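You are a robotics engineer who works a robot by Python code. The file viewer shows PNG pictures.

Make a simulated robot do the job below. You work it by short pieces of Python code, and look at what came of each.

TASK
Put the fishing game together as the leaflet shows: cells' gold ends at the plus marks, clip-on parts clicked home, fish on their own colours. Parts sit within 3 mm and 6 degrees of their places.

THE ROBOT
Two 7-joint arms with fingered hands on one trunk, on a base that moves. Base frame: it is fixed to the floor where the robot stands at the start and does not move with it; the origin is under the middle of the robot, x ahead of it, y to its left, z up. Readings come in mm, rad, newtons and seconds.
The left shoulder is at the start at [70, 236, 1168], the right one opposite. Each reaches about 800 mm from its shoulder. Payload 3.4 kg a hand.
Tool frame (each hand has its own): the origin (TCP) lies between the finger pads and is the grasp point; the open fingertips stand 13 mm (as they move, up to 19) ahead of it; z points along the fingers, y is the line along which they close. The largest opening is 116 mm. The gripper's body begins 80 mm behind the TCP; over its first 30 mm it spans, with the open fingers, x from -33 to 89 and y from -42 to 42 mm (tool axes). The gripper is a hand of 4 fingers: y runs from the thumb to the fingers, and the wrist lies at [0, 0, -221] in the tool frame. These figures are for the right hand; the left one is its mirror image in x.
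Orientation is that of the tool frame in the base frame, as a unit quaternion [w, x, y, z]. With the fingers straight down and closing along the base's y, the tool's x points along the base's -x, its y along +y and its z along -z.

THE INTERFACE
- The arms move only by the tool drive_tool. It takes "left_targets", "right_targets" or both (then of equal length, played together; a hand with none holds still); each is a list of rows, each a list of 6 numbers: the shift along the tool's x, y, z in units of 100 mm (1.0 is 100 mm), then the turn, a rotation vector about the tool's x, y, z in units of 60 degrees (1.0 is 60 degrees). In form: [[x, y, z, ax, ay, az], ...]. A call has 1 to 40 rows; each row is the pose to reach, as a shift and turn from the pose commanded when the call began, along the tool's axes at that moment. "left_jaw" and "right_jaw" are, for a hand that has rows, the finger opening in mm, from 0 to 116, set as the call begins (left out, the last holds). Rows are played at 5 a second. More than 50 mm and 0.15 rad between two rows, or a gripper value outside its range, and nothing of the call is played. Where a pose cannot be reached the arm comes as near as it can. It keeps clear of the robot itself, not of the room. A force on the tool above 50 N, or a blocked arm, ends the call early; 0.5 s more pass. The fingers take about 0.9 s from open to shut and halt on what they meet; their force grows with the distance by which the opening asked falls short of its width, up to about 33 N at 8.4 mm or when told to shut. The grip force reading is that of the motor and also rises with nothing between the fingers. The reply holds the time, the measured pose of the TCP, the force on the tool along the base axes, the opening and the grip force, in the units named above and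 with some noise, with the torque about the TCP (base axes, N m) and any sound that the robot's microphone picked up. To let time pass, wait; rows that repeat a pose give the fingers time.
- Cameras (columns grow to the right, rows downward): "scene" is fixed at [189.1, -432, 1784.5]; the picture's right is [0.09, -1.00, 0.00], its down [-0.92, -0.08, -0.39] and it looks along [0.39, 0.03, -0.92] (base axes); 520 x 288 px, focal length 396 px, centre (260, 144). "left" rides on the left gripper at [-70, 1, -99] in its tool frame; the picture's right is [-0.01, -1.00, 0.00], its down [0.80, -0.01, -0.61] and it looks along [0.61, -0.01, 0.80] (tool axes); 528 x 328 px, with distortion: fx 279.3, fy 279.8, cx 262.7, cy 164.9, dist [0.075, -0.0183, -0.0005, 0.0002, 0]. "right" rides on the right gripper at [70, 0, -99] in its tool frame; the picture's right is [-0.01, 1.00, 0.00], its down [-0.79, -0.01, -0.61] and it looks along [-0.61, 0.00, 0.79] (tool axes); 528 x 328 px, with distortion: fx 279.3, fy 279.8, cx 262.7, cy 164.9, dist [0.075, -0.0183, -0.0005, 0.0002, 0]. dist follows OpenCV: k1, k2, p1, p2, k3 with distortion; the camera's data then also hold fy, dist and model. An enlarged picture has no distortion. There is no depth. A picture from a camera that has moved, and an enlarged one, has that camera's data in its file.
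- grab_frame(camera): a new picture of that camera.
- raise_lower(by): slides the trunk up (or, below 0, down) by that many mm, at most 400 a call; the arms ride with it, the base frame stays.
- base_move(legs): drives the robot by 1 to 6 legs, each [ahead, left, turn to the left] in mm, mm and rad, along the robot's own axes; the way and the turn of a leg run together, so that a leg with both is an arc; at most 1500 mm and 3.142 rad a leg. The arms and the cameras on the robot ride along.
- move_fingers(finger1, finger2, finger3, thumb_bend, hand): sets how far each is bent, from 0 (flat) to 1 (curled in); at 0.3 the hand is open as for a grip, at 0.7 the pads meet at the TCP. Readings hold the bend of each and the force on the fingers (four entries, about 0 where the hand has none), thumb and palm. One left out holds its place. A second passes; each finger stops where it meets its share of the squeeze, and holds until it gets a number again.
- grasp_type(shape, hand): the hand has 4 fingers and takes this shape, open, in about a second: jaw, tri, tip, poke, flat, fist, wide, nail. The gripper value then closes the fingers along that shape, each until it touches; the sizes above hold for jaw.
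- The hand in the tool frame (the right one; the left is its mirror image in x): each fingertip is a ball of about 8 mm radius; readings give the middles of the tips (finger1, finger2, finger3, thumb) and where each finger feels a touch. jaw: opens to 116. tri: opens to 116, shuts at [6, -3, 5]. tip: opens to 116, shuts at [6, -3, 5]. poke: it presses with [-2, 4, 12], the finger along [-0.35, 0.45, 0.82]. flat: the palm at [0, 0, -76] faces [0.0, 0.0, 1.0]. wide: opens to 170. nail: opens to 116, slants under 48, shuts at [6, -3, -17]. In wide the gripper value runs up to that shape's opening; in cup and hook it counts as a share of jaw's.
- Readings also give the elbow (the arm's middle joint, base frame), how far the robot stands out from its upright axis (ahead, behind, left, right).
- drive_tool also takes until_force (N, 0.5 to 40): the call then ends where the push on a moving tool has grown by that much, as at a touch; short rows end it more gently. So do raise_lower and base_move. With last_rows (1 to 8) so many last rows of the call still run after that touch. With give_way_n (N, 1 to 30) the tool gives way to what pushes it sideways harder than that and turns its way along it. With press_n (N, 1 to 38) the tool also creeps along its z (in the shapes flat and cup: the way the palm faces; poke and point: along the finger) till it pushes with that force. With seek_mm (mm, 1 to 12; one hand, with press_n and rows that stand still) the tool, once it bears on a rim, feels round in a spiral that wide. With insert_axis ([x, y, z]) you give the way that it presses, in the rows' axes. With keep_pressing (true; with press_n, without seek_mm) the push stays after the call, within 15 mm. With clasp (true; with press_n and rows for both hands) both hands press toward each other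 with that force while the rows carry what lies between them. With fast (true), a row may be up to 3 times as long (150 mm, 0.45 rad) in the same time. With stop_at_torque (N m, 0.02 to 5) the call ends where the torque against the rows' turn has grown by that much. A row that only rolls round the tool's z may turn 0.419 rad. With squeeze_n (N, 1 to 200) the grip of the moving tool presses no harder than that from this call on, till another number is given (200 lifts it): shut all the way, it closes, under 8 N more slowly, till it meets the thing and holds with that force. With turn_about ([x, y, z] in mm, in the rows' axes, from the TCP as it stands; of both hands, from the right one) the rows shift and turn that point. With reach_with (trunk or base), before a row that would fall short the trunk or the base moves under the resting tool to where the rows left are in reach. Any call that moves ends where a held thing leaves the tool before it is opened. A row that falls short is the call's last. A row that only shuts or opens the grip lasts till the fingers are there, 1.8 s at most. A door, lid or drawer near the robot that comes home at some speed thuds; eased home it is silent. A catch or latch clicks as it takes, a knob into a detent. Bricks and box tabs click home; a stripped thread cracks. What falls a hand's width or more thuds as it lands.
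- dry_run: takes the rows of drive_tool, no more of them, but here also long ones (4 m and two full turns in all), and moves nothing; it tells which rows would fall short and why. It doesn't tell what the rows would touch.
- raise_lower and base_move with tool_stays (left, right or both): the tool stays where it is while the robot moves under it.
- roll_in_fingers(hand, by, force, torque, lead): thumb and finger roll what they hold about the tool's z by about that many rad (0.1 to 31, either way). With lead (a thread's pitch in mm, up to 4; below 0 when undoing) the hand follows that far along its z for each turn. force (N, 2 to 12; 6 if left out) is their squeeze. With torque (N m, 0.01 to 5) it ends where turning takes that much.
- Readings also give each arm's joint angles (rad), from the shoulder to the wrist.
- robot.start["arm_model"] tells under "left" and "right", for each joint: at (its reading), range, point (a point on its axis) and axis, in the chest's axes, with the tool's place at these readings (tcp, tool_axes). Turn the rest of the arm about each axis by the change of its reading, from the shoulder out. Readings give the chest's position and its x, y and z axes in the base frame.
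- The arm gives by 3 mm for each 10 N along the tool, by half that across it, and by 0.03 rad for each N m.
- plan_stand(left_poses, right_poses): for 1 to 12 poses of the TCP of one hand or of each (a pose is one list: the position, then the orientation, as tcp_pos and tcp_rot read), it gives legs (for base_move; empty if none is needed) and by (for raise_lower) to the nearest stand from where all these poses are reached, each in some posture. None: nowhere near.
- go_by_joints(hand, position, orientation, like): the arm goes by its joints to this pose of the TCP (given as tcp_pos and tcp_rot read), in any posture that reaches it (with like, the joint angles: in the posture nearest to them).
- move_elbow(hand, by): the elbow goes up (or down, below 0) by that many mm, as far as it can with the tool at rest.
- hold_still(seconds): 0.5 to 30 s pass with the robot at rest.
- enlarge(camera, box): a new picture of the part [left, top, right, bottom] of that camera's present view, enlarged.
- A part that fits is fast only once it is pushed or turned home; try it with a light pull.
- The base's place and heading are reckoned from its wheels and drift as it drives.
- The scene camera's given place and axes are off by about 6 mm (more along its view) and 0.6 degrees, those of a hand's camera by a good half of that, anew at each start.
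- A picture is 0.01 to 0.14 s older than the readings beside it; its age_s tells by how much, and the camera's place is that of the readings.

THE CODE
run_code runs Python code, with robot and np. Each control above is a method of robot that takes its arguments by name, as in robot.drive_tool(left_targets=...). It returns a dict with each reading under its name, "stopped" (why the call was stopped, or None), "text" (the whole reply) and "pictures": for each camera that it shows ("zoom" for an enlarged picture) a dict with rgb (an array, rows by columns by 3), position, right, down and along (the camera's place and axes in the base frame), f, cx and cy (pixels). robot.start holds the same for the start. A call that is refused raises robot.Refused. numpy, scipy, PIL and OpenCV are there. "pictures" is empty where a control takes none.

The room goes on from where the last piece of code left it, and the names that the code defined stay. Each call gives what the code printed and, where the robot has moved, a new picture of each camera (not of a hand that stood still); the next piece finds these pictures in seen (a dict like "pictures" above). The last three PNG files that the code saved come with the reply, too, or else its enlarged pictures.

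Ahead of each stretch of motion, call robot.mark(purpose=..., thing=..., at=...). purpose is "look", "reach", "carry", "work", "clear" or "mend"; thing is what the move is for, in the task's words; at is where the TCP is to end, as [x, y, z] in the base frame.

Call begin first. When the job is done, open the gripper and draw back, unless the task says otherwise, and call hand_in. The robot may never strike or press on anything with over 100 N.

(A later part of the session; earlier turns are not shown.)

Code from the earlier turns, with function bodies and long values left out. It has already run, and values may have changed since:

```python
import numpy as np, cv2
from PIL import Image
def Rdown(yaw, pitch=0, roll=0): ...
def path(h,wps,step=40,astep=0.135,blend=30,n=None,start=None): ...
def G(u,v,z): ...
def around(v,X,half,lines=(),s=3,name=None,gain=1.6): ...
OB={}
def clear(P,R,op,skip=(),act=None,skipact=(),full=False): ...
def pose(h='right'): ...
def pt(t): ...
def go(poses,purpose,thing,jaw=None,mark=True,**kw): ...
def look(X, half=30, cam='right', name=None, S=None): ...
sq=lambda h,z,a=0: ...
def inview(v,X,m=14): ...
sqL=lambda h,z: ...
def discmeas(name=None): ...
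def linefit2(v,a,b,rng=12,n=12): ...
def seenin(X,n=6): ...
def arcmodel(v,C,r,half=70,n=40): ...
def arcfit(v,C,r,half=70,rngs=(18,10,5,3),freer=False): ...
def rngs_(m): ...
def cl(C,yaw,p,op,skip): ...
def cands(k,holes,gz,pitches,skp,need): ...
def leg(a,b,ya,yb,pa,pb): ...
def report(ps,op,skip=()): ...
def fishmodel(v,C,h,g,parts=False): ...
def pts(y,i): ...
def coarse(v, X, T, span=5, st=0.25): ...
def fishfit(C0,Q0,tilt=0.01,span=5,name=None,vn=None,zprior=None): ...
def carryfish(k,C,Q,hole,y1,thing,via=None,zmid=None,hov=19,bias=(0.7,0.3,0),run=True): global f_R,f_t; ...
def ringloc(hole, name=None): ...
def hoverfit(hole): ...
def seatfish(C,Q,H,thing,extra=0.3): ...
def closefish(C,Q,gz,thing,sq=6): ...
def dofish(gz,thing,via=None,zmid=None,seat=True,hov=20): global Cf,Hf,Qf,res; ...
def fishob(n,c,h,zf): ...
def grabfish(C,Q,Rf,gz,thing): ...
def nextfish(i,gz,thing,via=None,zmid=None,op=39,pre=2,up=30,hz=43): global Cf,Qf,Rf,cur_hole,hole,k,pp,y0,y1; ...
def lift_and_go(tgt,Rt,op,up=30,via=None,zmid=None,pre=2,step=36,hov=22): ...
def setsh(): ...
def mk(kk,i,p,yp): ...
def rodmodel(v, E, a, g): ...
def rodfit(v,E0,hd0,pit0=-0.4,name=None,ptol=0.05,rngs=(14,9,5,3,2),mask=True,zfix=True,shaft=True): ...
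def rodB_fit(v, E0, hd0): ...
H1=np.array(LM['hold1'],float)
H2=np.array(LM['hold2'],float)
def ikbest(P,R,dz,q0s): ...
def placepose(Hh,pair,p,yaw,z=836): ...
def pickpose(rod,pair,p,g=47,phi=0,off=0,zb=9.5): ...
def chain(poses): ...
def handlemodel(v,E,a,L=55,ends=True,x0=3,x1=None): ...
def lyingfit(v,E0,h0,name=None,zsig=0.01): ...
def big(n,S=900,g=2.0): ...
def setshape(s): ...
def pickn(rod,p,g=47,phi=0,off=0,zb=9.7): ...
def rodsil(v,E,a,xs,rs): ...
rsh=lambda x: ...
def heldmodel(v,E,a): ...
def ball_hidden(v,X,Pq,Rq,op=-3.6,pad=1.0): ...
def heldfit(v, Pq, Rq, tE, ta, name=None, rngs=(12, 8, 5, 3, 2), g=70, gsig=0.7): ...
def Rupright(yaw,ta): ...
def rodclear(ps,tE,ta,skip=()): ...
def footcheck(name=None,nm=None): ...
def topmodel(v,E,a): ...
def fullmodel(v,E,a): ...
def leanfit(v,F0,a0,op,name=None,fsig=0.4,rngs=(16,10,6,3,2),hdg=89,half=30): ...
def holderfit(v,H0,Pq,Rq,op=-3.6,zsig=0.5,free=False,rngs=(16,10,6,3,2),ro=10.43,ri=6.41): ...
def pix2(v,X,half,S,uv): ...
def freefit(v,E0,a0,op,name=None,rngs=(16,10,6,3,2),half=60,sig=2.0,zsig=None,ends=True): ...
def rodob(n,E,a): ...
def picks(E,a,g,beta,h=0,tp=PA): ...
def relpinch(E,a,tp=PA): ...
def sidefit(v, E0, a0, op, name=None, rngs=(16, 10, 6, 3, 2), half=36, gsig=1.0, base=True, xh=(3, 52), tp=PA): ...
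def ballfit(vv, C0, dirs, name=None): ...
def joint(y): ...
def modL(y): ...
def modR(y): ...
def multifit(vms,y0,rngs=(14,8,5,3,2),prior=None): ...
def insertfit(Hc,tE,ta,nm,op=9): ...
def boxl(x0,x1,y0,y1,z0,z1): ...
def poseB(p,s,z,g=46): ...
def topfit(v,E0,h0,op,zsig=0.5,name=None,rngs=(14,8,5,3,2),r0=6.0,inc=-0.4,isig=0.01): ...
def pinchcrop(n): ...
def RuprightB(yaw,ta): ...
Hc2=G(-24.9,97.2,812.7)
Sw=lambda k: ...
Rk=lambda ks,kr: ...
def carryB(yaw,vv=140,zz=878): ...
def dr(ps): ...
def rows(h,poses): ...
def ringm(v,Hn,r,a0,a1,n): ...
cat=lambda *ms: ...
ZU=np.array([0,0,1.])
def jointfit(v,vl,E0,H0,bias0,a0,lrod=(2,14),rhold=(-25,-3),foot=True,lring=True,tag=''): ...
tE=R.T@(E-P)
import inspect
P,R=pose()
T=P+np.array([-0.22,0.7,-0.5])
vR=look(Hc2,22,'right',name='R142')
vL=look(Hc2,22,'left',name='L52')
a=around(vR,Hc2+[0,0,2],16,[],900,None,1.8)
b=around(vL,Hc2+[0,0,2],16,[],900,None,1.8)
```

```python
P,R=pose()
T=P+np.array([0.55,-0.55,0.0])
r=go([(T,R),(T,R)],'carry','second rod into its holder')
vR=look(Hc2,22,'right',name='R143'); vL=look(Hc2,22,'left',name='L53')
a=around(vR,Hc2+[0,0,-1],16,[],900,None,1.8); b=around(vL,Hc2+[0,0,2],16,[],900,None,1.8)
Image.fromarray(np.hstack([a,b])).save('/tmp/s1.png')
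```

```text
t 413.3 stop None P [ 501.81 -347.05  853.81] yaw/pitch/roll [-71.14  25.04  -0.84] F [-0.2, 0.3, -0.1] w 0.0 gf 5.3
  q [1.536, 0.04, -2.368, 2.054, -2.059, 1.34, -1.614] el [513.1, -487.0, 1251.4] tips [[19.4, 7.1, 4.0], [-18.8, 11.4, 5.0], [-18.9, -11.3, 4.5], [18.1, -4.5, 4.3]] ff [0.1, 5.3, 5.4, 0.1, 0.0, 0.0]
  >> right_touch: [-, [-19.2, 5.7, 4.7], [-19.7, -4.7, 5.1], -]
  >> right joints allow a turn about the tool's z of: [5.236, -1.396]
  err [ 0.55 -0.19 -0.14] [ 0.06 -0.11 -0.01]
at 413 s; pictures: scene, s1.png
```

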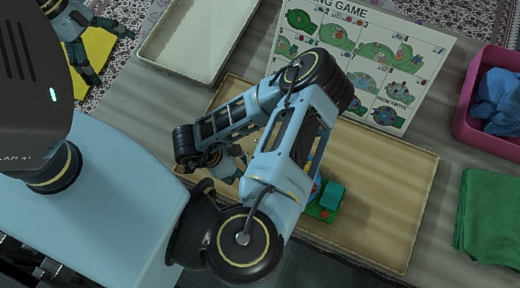

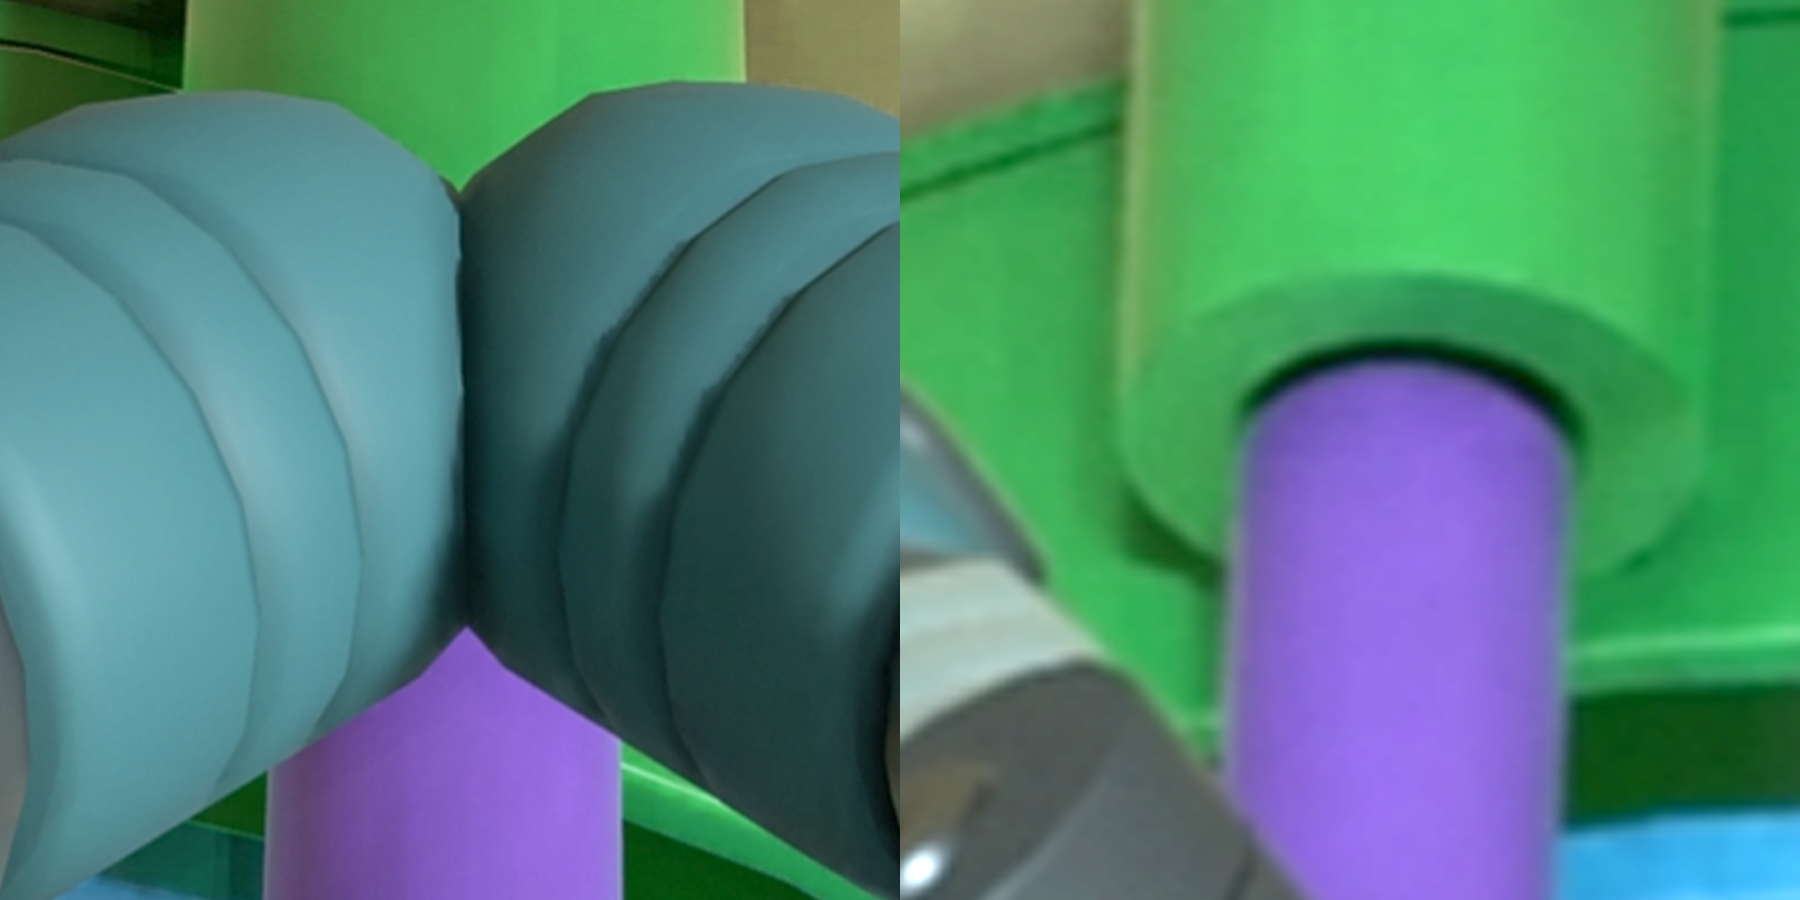

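```python
P,R=pose()
ps=[(P+np.array([0.05,0.05,-d]),R) for d in (1,2,3.5,5.5,8)]
r=go(ps,'carry','second rod into its holder',until_force=2.2)
print(r['text'][:300])
vR=look(Hc2+[0,0,15],40,'right',name='R144'); vL=look(Hc2+[0,0,15],40,'left',name='L54')
a=around(vR,Hc2+[0,0,15],36,[],900,None,1.6); b=around(vL,Hc2+[0,0,15],36,[],900,None,1.5)
Image.fromarray(np.hstack([a,b])).save('/tmp/s1.png')
```

```text
t 414.7 stop None P [ 503.74 -346.39  846.73] yaw/pitch/roll [-71.16  25.06  -0.87] F [0.6, 0.0, -0.2] w 0.0 gf 5.3
  q [1.517, 0.031, -2.381, 2.03, -2.072, 1.332, -1.614] el [508.8, -483.5, 1249.6] tips [[19.4, 7.1, 4.0], [-18.8, 11.4, 5.0], [-18.9, -11.3, 4.5], [18.1, -4.5, 4.3]] ff [0.0, 5.4, 5.3, 0.1, 0.1, 0.0]
  >> right_touch: [-, [-18.7, 5.4, 5.7], [-19.0, -5.3, 5.3], -]
  >> right joints allow a turn about the tool's z of: [5.236, -1.396]
  err [1.88 0.61 0.93] [-0.02  0.02 -0.03]
t: 414.7
left_tcp_pos: [657.9, -52.4, 1070.8]
left_tcp_rot: [-0.212, -0.556, 0.789, -0.151]
left_wrist_force: [-0.2, -0.9, 0.9]
left_ft_torque: [0.0, 0.02, 0.02]
left_gripper_width: 115.7
left_grasp_force: 0.1
left_shape: jaw
left_bend: [0.3, 0.3, 0.3, 0.3]
left_finger forces: [0.1, 0.1, 0.0, 0.0, 0
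at 415 s; pictures: scene, right, s1.png
```

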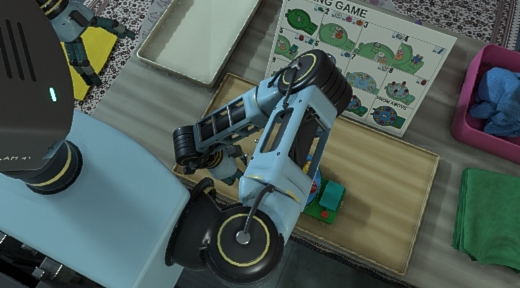

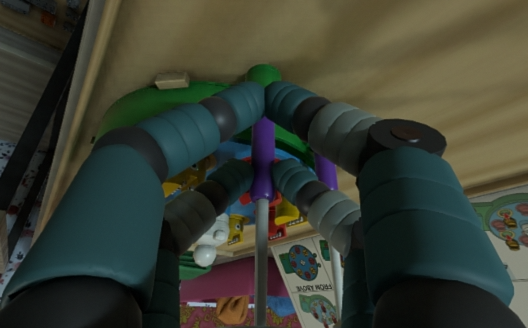

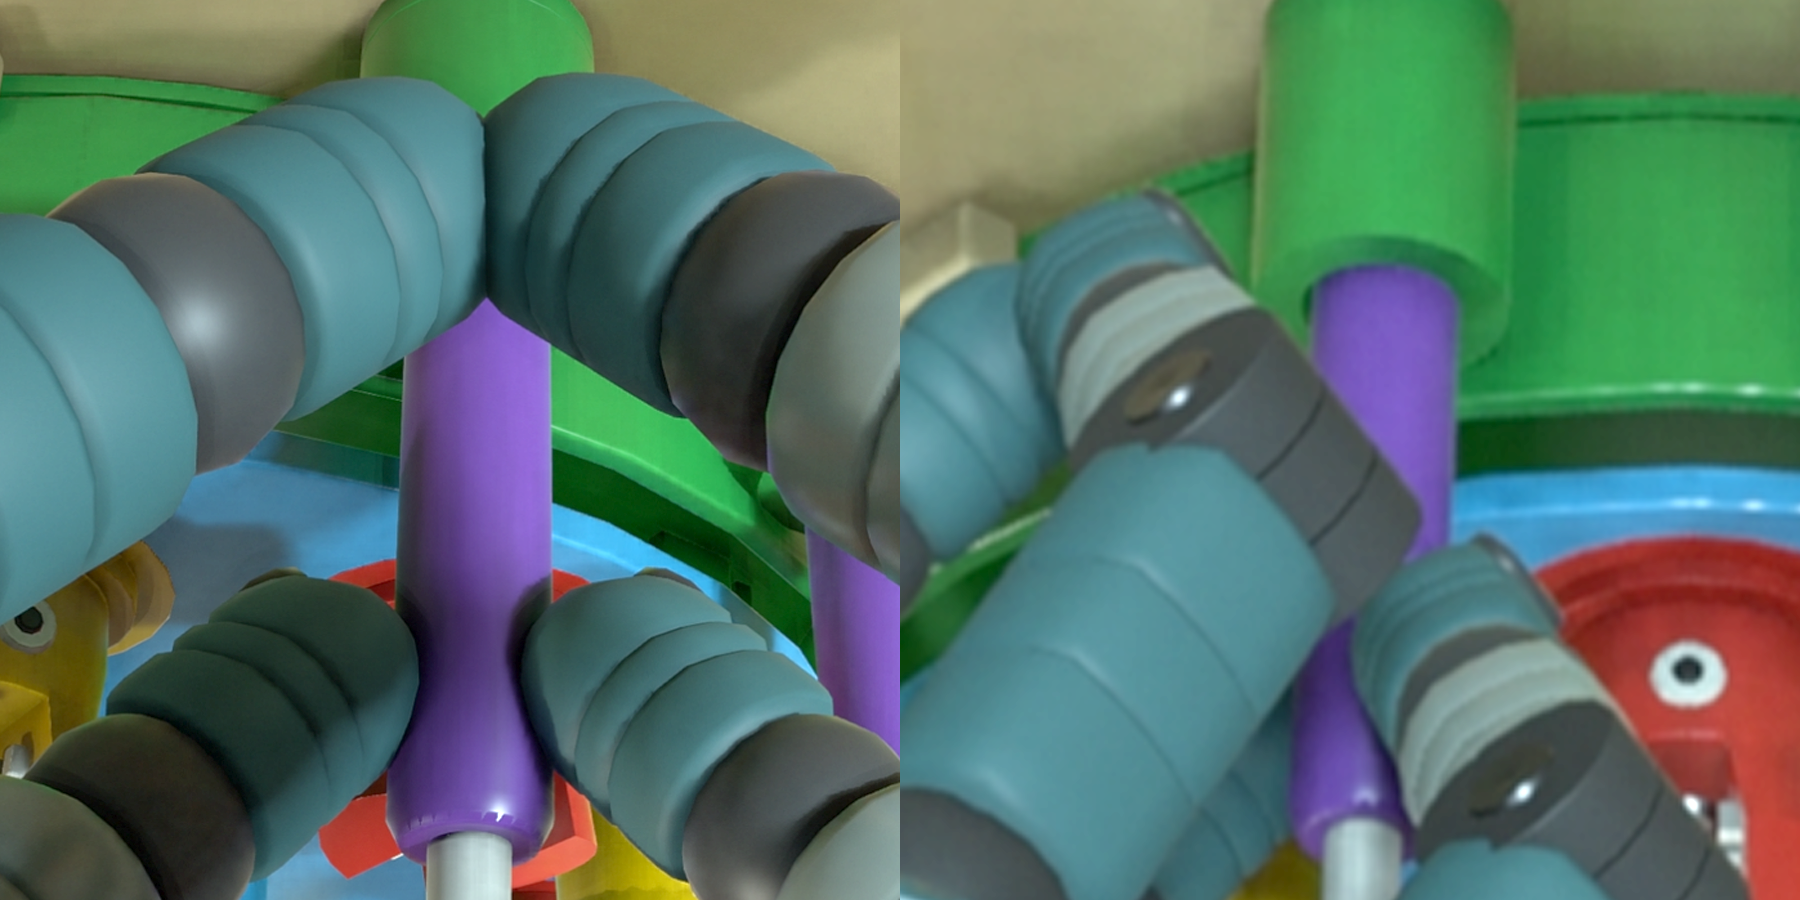

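```python
P,R=pose(); print('foot',pt(tE))
print(list(OB.keys()))
for d in (0,8,14,16,17,18):
    print(d,[clear(P-[0,0,d],R,op,skip=('rodA',),full=False)[:2] for op in (0,12,22,30)])
```

```text
foot [ 510.44 -365.96  805.49]
['floor', 'wall', 'hold1', 'hold2', 'deck', 'rim0', 'rim1', 'rim2', 'rim3', 'leaflet', 'lefthand', 'knob', 'cover', 'disc', 'dischub', 'duck', 'duckhead', 'duckends', 'F0', 'F6', 'F4', 'F2', 'F5', 'F1', 'F3', 'F7', 'rodB']
0 [(23.1, 'disc'), (22.5, 'disc'), (22.1, 'disc'), (21.8, 'disc')]
8 [(16.2, 'disc'), (15.2, 'disc'), (14.7, 'disc'), (14.4, 'disc')]
14 [(11.9, 'disc'), (10.5, 'disc'), (9.7, 'disc'), (9.2, 'disc')]
16 [(10.8, 'disc'), (9.2, 'disc'), (8.2, 'disc'), (7.7, 'disc')]
17 [(10.3, 'disc'), (8.7, 'disc'), (7.6, 'disc'), (7.0, 'disc')]
18 [(9.9, 'disc'), (8.2, 'disc'), (7.1, 'disc'), (6.4, 'disc')]
at 415 s; pictures: none, as the robot has not moved
```

```python
P,R=pose()
ps=[(P+np.array([-0.25*min(d/5,1),0.05,-d]),R) for d in (3,7,11,14,15.5,16.5,17.2)]
r=go(ps,'carry','second rod into its holder',until_force=2.2)
print('foot',pt(tE))
vR=look(Hc2+[0,0,10],40,'right',name='R145'); vL=look(Hc2+[0,0,15],40,'left',name='L55')
a=around(vR,Hc2+[0,0,10],36,[],900,None,1.6); b=around(vL,Hc2+[0,0,15],36,[],900,None,1.5)
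Image.fromarray(np.hstack([a,b])).save('/tmp/s1.png')
```

```text
t 416.3 stop None P [ 503.46 -347.2   830.21] yaw/pitch/roll [-71.05  25.05  -0.84] F [0.5, 0.1, 2.9] w 0.0 gf 4.8
  q [1.428, 0.066, -2.365, 1.979, -2.138, 1.367, -1.648] el [505.8, -488.8, 1225.7] tips [[19.4, 7.1, 4.0], [-18.8, 11.4, 5.0], [-18.9, -11.3, 4.5], [18.1, -4.5, 4.3]] ff [0.0, 5.5, 5.5, 0.0, 0.0, 0.1]
  >> right_touch: [-, [-19.1, 6.5, 4.9], [-18.7, -5.0, 4.3], -]
  >> right joints allow a turn about the tool's z of: [5.236, -1.396]
  err [-0.03 -0.87  0.68] [ 0.02 -0.02  0.11]
foot [ 510.21 -366.75  788.96]
at 416 s; pictures: scene, right, s1.png
```

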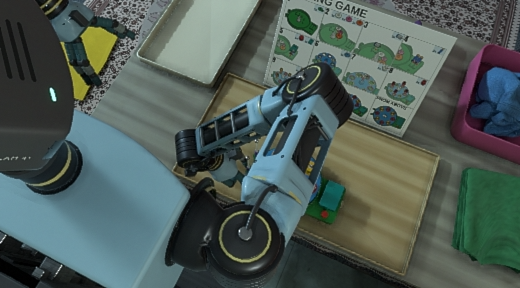

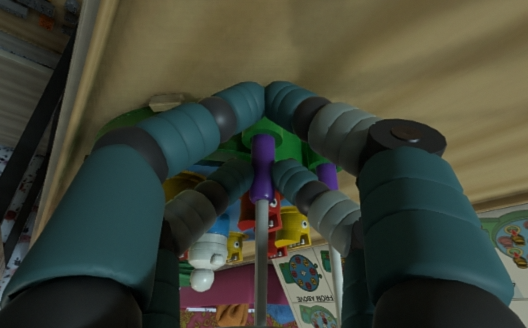

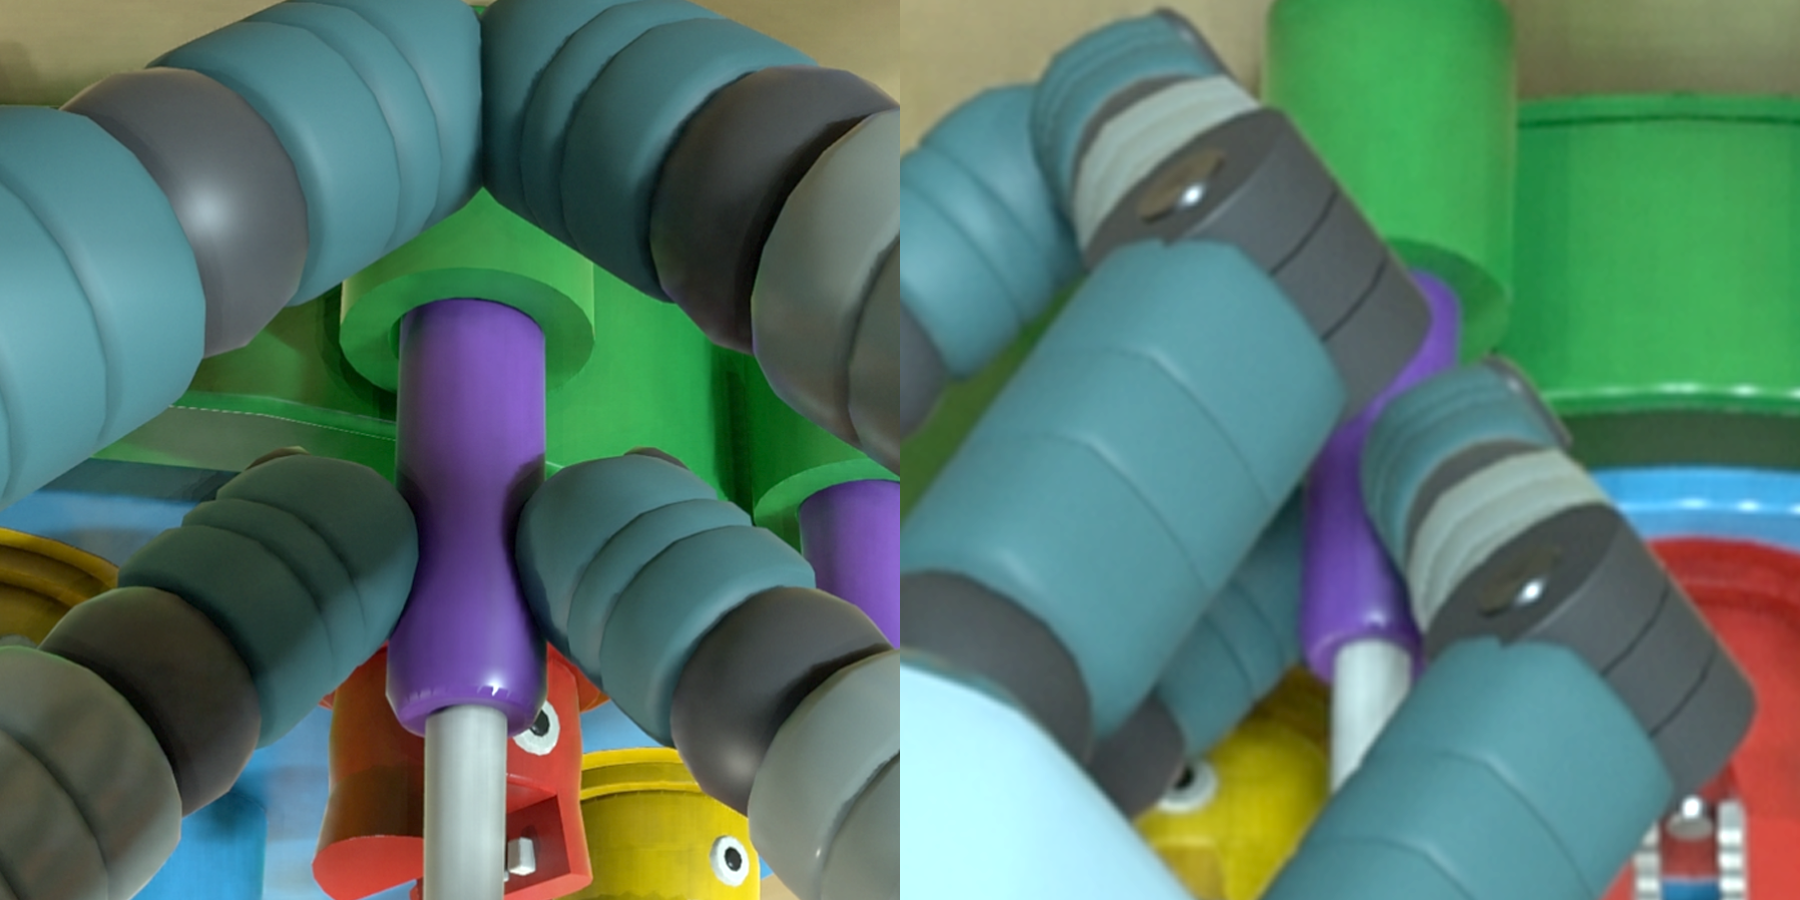

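```python
P,R=pose(); E=pt(tE)
rodob('rodA',np.r_[E[:2],789.],ZU)
print('game centre',G(0,0,820),'H1',H1,'H2',H2)
print('now',[clear(P,R,op,full=True) for op in (12,24,28)])
bk=np.array([np.cos(np.radians(109)),np.sin(np.radians(109)),0.])
w1=(P+bk*22+[0,0,6],R); w2=(P+bk*50+[0,0,45],R)
ps1=path('right',[w1,w2],step=18,blend=15)
report(ps1,26)
Pf=G(0,0,1030)+bk*120
Rf=Rdown(-71,0,0)
w3=(P+bk*62+[0,0,125],Rdown(-71,14,0))
ps2=path('right',[w3,(Pf,Rf)],step=40,blend=40,start=w2)
print(Pf,[clear(*p_,110)[:2] for p_ in ps2])
print(robot.dry_run(right_targets=rows('right',ps1+ps2))['text'])
```

```text
game centre [ 500.35 -467.84  820.  ] H1 [ 554.54 -384.72  812.91] H2 [ 509.4  -368.94  812.85]
now [[(-0.1, 'rodA', 'Bt'), (8.2, 'disc', 'Bt'), (11.9, 'wall', 'Bt'), (12.3, 'hold2', 'Bt')], [(5.8, 'rodA', 'Bt'), (7.1, 'disc', 'Bt'), (11.2, 'wall', 'Bt'), (14.9, 'hold2', 'Bt')], [(6.8, 'disc', 'Bt'), (7.8, 'rodA', 'Bt'), (11.0, 'wall', 'Bt'), (15.7, 'hold2', 'Bt')]]
6 [(8.6, 'rodA'), (17.0, 'rodA'), (28.4, 'rodA'), (36.3, 'rodA'), (42.0, 'rodA'), (44.5, 'rodA')]
[ 461.28 -354.38 1030.  ] [(71.6, 'rodA'), (72.8, 'rodA'), (76.2, 'rodA'), (77.7, 'rodA'), (83.2, 'rodA'), (92.2, 'rodA'), (97.3, 'rodA')]
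right hand would fall short: row 12, 13 (row 12: joint 4 at its end (1 is at the shoulder); short by 25.0 mm and 0.052 rad; the last pose is in reach with the trunk moved by 100.0 mm; with reach_with the robot looks for a place from which the rows are in reach)
right fingertips at the last pose, as now bent (base frame): [[461.0, -335.0, 1026.0], [477.0, -369.0, 1025.0], [456.0, -377.0, 1025.0], [450.0, -340.0, 1026.0]]
at 416 s; pictures: scene
```

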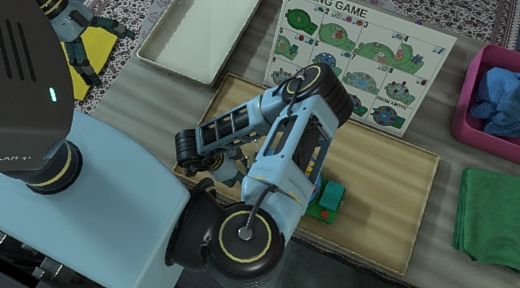

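```python
for zf,b_,pi_ in ((990,120,0),(985,130,5),(1000,100,0),(975,140,8)):
    Pf=G(0,0,zf)+bk*b_; Rf=Rdown(-71,pi_,0)
    w3=(P+bk*62+[0,0,110],Rdown(-71,16,0))
    ps2=path('right',[w3,(Pf,Rf)],step=40,blend=40,start=w2)
    print(Pf,[clear(*p_,110)[:2] for p_ in ps2])
    print(robot.dry_run(right_targets=rows('right',ps1+ps2))['text'][:260])
```

```text
[ 461.28 -354.38  990.  ] [(71.9, 'rodA'), (71.0, 'rodA'), (65.3, 'rodA'), (56.8, 'rodA'), (57.0, 'rodA'), (58.9, 'rodA')]
right hand would fall short: row 11, 12 (row 11: joint 4 at its end (1 is at the shoulder); short by 7.0 mm and 0.017 rad; the last pose is in reach with the trunk moved by 50.0 mm; with reach_with the robot looks for a place from which the rows are in reach)

[ 458.03 -344.92  985.  ] [(72.3, 'rodA'), (70.0, 'rodA'), (60.6, 'rodA'), (56.5, 'rodA'), (57.4, 'rodA')]
right hand would fall short: row 11 (row 11: joint 4 at its end (1 is at the shoulder); short by 12.0 mm and 0.035 rad; the last pose is in reach with the trunk moved by 50.0 mm; with reach_with the robot looks for a place from which the rows are in reach)
rig
[ 467.79 -373.29 1000.  ] [(72.1, 'rodA'), (70.5, 'rodA'), (62.6, 'rodA'), (57.9, 'rodA'), (64.2, 'rodB'), (67.9, 'rodB')]
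right hand would fall short: row 11, 12 (row 11: joint 4 at its end (1 is at the shoulder); short by 13.0 mm and 0.035 rad; the last pose is in reach with the trunk moved by 50.0 mm; with reach_with the robot looks for a place from which the rows are in reach)
[ 454.77 -335.47  975.  ] [(72.1, 'rodA'), (70.4, 'rodA'), (61.4, 'rodA'), (54.1, 'rodA'), (52.7, 'rodA')]
right hand would fall short: row 11 (row 11: joint 4 at its end (1 is at the shoulder); short by 4.0 mm and 0.0 rad; the last pose is in reach with the trunk moved by 50.0 mm; with reach_with the robot looks for a place from which the rows are in reach)
right
at 416 s; pictures: scene
```

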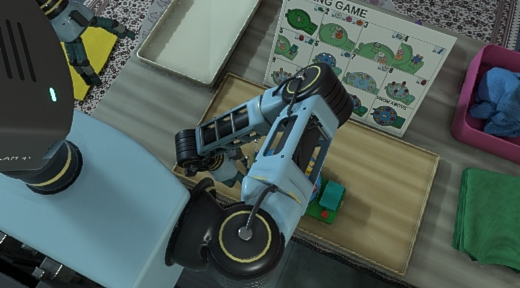

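```python
for Pf,yw,pi_ in (([500,-335,1005],-85,0),([510,-330,1010],-88,0),([490,-345,1000],-80,0)):
    Pf=np.array(Pf,float); Rf=Rdown(yw,pi_,0)
    w3=(P+bk*58+[4,0,115],Rdown(-74,16,0))
    ps2=path('right',[w3,(Pf,Rf)],step=40,blend=40,start=w2)
    print(Pf,[clear(*p_,110)[:2] for p_ in ps2])
    print(robot.dry_run(right_targets=rows('right',ps1+ps2))['text'][:200])
```

```text
[ 500. -335. 1005.] [(71.1, 'rodA'), (70.7, 'rodA'), (72.6, 'rodA'), (71.4, 'rodB'), (74.7, 'rodB'), (77.4, 'rodB')]
every row is in reach
right fingertips at the last pose, as now bent (base frame): [[504.0, -316.0, 1001.0], [512.0, -353.0, 1000.0], [490.0, -355.0, 1000.0], [492.0, -318.0, 1001.0]]
[ 510. -330. 1010.] [(71.0, 'rodA'), (70.6, 'rodA'), (74.0, 'rodA'), (74.3, 'rodB'), (76.3, 'rodB'), (81.4, 'rodB'), (84.2, 'rodB')]
every row is in reach
right fingertips at the last pose, as now bent (base frame): [[515.0, -311.0, 1006.0], [521.0, -349.0, 1005.0], [499.0, -350.0, 1005.0], [503.0, -313.0, 1006.0]]
[ 490. -345. 1000.] [(71.1, 'rodA'), (69.9, 'rodA'), (69.4, 'rodA'), (66.9, 'rodB'), (68.2, 'rodB'), (70.4, 'rodB')]
every row is in reach
right fingertips at the last pose, as now bent (base frame): [[492.0, -325.0, 996.0], [503.0, -362.0, 995.0], [482.0, -366.0, 995.0], [481.0, -329.0, 996.0]]
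at 416 s; pictures: scene
```

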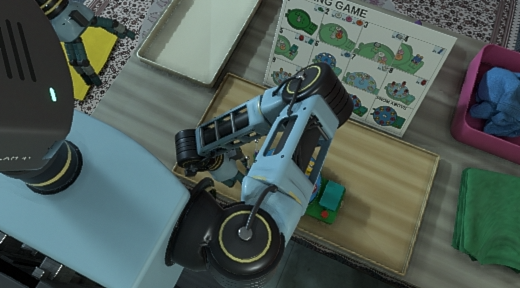

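```python
P,R=pose()
r=go([(P,R)],'clear','second rod',jaw=26)
tips=np.array(r['right_tips']) if 'right_tips' in r else None
print([k for k in r.keys() if k.startswith('right')])
ok = r['stopped'] is None and r['right_gripper_width']>20
if ok:
    P,R=pose()
    w1=(P+bk*22+[0,0,6],R); w2=(P+bk*50+[0,0,45],R)
    ps1=path('right',[w1,w2],step=18,blend=15)
    r=go(ps1,'clear','second rod')
    if r['stopped'] is None:
        Pf=np.array([510,-330,1010.]); Rf=Rdown(-88,0,0)
        w3=(P+bk*58+[4,0,115],Rdown(-74,16,0))
        ps2=path('right',[w3,(Pf,Rf)],step=40,blend=40)
        r=go(ps2,'clear','finished fishing game',jaw=116)
```

```text
t 417.3 stop None P [ 501.74 -347.28  828.86] yaw/pitch/roll [-71.03  25.02  -0.88] F [-0.2, -1.1, 0.4] w 24.9 gf 0.0
  q [1.428, 0.066, -2.367, 1.977, -2.14, 1.365, -1.648] el [505.8, -488.8, 1225.7] tips [[18.7, 21.5, 4.9], [-19.3, 21.6, 5.2], [-18.8, -20.5, 4.4], [17.6, -20.8, 4.6]] ff [0.1, 0.0, 0.1, 0.0, 0.1, 0.0]
  >> right joints allow a turn about the tool's z of: [5.236, -1.396]
  err [-1.72 -0.08 -1.35] [0.02 0.04 0.01]
['right_tcp_pos', 'right_tcp_rot', 'right_wrist_force', 'right_mean force', 'right_ft_torque', 'right_gripper_width', 'right_grasp_force', 'right_shape', 'right_bend', 'right_finger forces', 'right_fingertips', 'right_joint angles', 'right_elbow', "right joints allow a turn about the tool's z of"]
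t 419.1 stop None P [ 485.12 -300.83  873.45] yaw/pitch/roll [-70.63  25.12  -1.03] F [0.0, 0.1, 0.5] w 25.2 gf 0.0
  q [1.452, -0.028, -2.239, 2.058, -2.025, 1.499, -1.578] el [515.2, -467.3, 1234.8] tips [[18.7, 21.5, 4.9], [-19.3, 21.6, 5.2], [-18.8, -20.5, 4.4], [17.6, -20.8, 4.6]] ff [0.1, 0.0, 0.0, 0.0, 0.0, 0.0]
  >> right joints allow a turn about the tool's z of: [5.061, -1.571]
  err [-0.34 -0.83 -0.41] [-0.14  0.1   0.33]
t 421.1 stop None P [ 509.71 -331.44 1010.28] yaw/pitch/roll [-87.92  -0.18   0.04] F [0.2, -0.3, -0.1] w 115.8 gf 0.0
  q [1.709, 0.641, -1.887, 2.379, -1.667, 1.325, -1.792] el [419.9, -614.8, 1308.0] tips [[18.2, 66.1, 4.8], [-18.9, 65.9, 5.8], [-19.7, -65.9, 5.0], [18.0, -66.3, 5.8]] ff [0.1, 0.0, 0.1, 0.0, 0.1, 0.1]
  >> right joints allow a turn about the tool's z of: [4.887, -1.222]
  err [-0.29 -1.44  0.28] [ 0.18 -0.03  0.08]
at 421 s; pictures: scene, right
```

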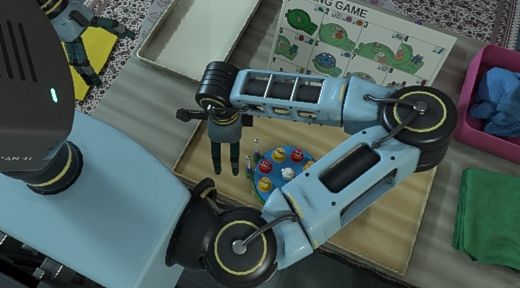

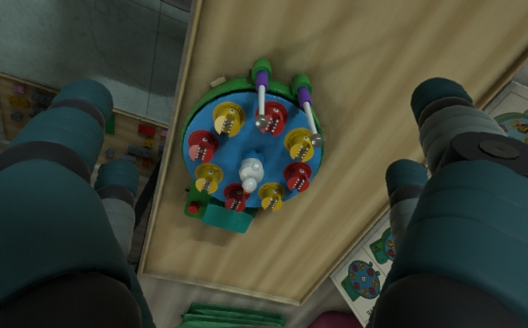

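```python
C=G(0,0,830)
vR=look(C,125,'right',name='R150',S=6); vL=look(C+[0,20,20],130,'left',name='L60',S=6)
a=around(vR,C,118,[],1500,None,1.5); Image.fromarray(a[::-1,::-1]).save('/tmp/f1.png')
b=around(vL,C+[0,20,20],120,[],1200,None,1.4); Image.fromarray(b[::-1,::-1]).save('/tmp/f2.png')
z=robot.enlarge(camera='scene',box=[265,0,465,150])['pictures']['zoom']; Image.fromarray(z['rgb']).save('/tmp/f3.png')
```

```text
at 421 s; pictures: f1.png, f2.png, f3.png
```

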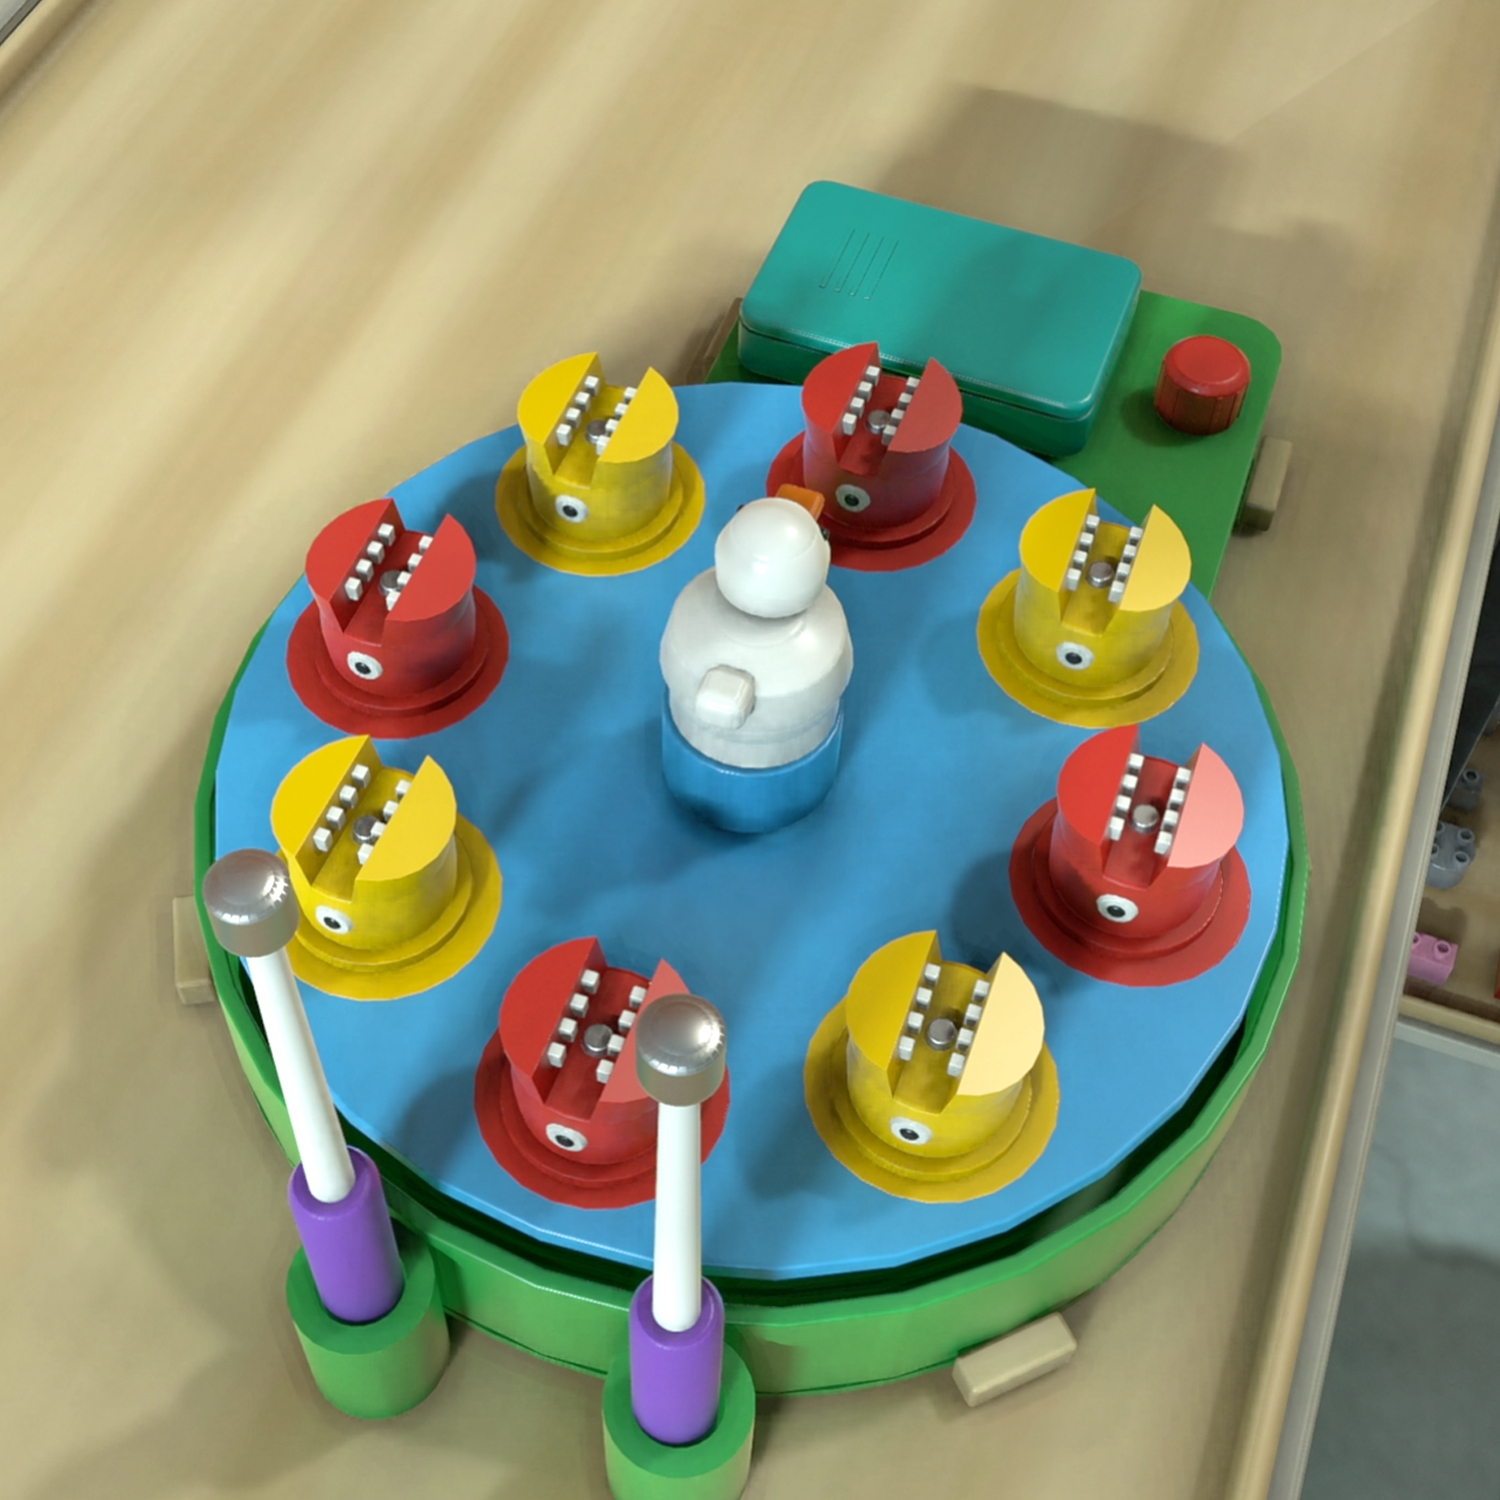

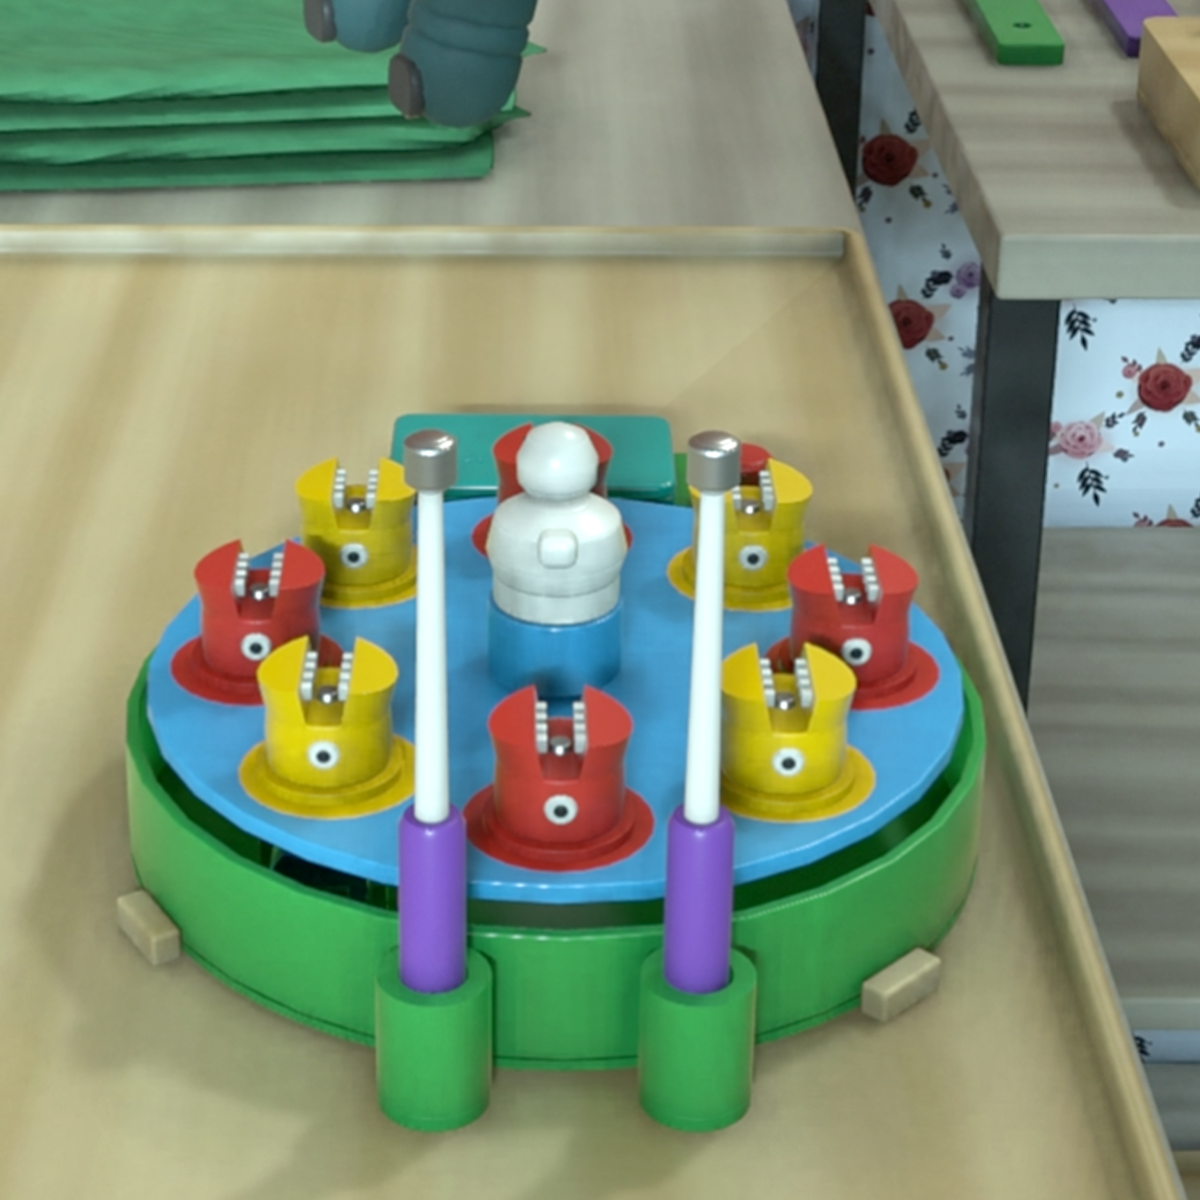

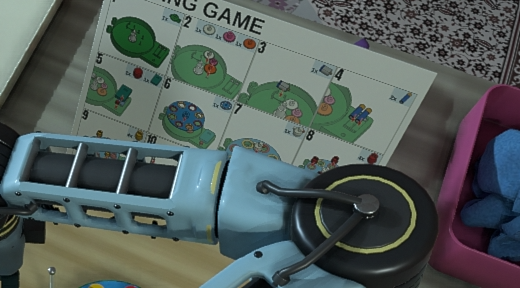

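```python
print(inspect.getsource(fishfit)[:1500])
def ortho(v,z,half=95,s=7):
    n=int(2*half*s); uu,vv=np.meshgrid((np.arange(n)-n/2)/s,-(np.arange(n)-n/2)/s)
    o=G(0,0,z); eu=G(1,0,z)-o; ev=G(0,1,z)-o
    X=o+uu[...,None]*eu+vv[...,None]*ev
    d=(X-v['position'])@np.array([v['right'],v['down'],v['along']]).T
    mx=(v['cx']+v['f']*d[...,0]/d[...,2]).astype(np.float32); my=(v['cy']+v['f']*d[...,1]/d[...,2]).astype(np.float32)
    return cv2.remap(np.asarray(v['rgb']).astype(np.uint8),mx,my,cv2.INTER_CUBIC)
im=np.clip(ortho(vR,840)*1.5,0,255).astype(np.uint8)
for x in range(0,im.shape[1],35): cv2.line(im,(x,0),(x,im.shape[0]),(0,0,0),1)
Image.fromarray(im).save('/tmp/f1.png')
z=robot.enlarge(camera='right',box=[330,225,410,315])['pictures']['zoom']; Image.fromarray(np.clip(z['rgb'][::-1,::-1]*1.5,0,255).astype(np.uint8)).resize((z['rgb'].shape[1]*2,z['rgb'].shape[0]*2),Image.BICUBIC).save('/tmp/f2.png')
```

```text
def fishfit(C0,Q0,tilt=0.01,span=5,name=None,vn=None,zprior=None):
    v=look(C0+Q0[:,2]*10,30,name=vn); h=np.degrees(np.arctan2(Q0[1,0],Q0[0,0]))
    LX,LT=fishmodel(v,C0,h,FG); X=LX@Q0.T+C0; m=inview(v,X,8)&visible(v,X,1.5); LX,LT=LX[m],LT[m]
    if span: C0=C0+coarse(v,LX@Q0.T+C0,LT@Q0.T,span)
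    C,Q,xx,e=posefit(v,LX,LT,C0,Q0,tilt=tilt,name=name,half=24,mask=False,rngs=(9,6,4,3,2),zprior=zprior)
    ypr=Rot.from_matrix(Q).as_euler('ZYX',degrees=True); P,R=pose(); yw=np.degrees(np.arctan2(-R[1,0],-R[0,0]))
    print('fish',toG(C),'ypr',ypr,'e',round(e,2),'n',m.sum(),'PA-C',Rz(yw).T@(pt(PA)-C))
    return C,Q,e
at 421 s; pictures: f1.png, f2.png
```

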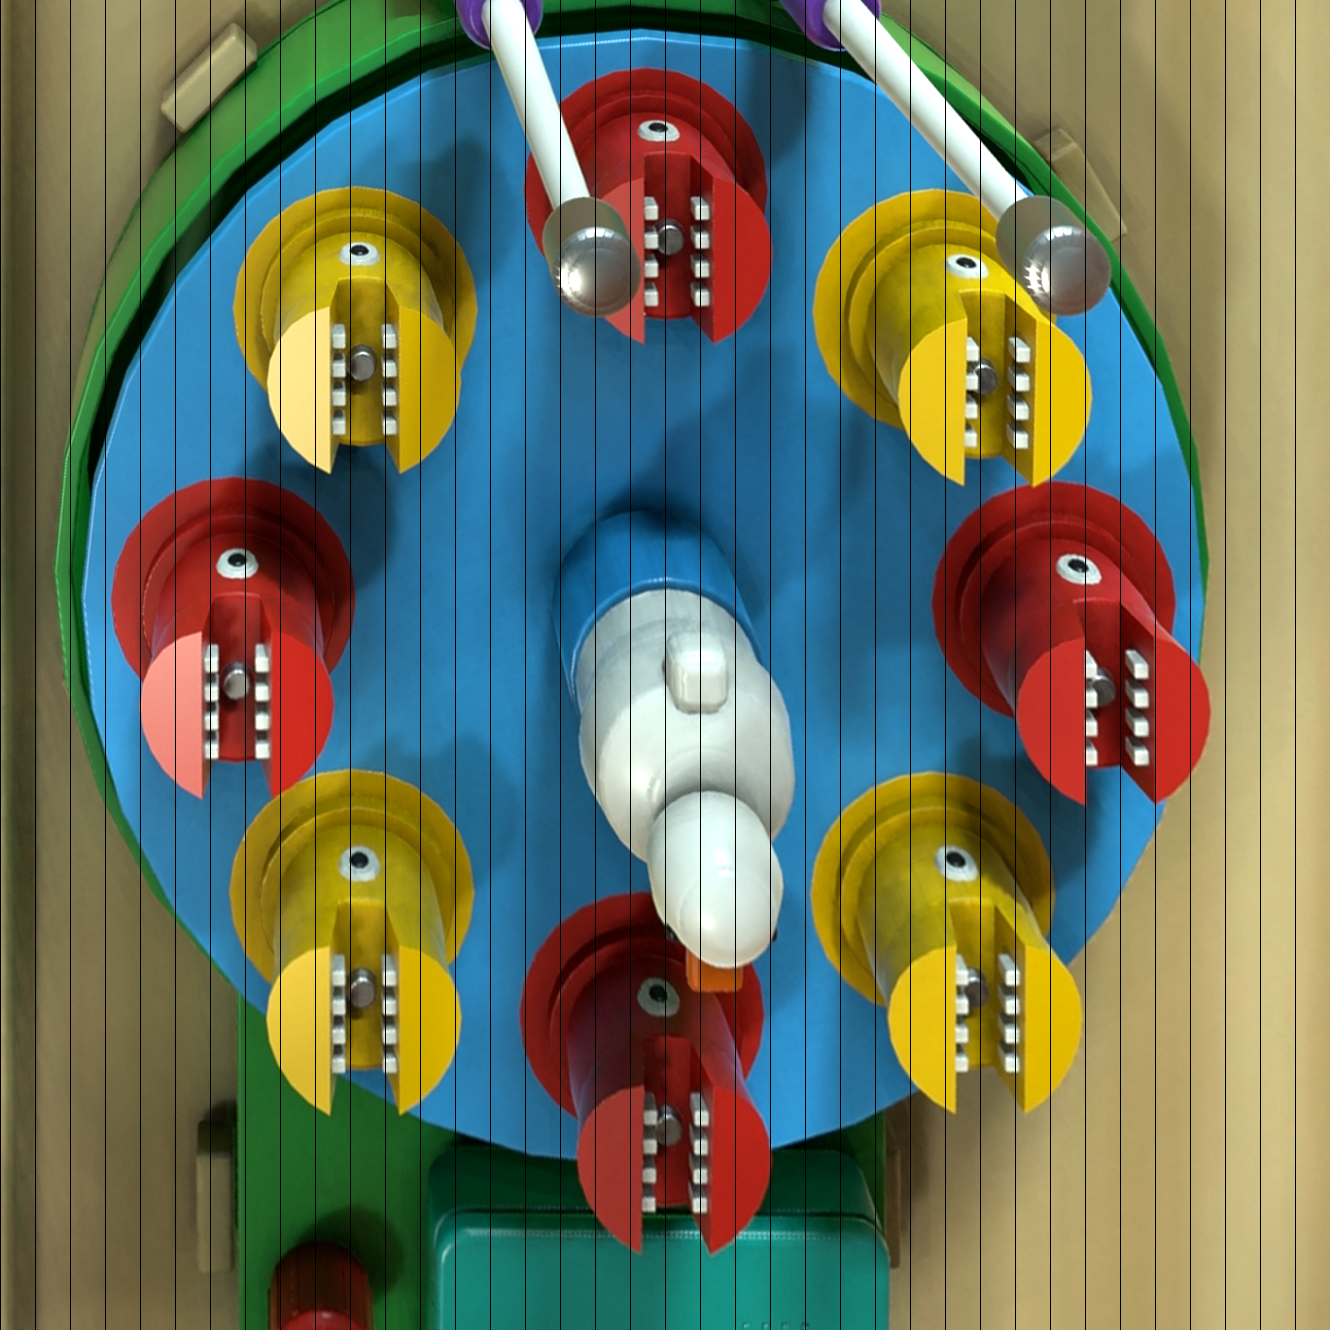

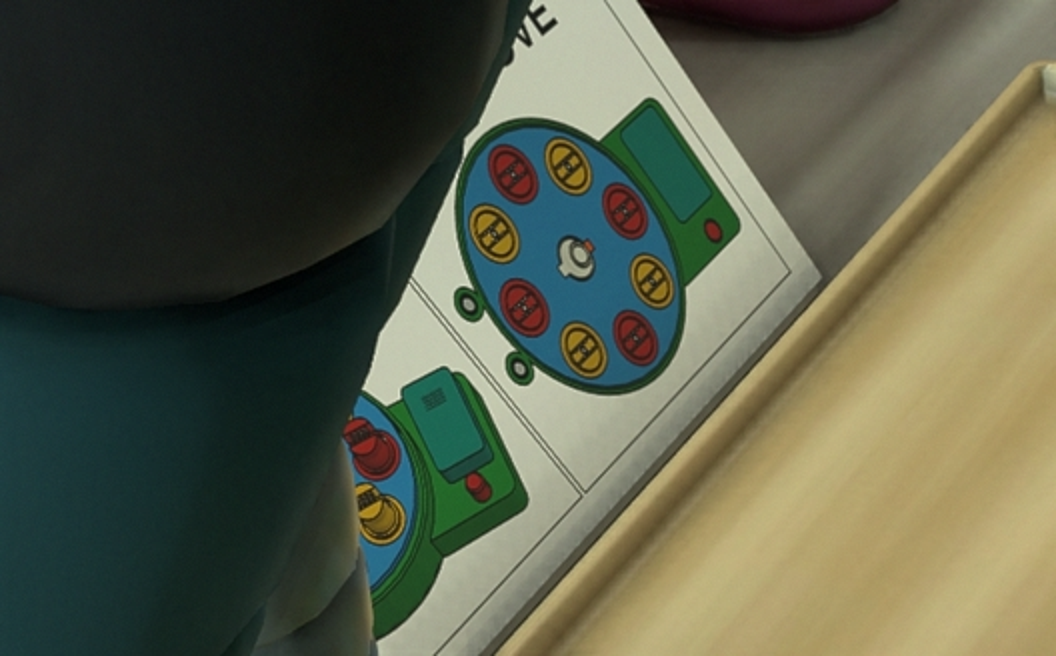

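Request:
hand_in()

```text
Handed in.
```

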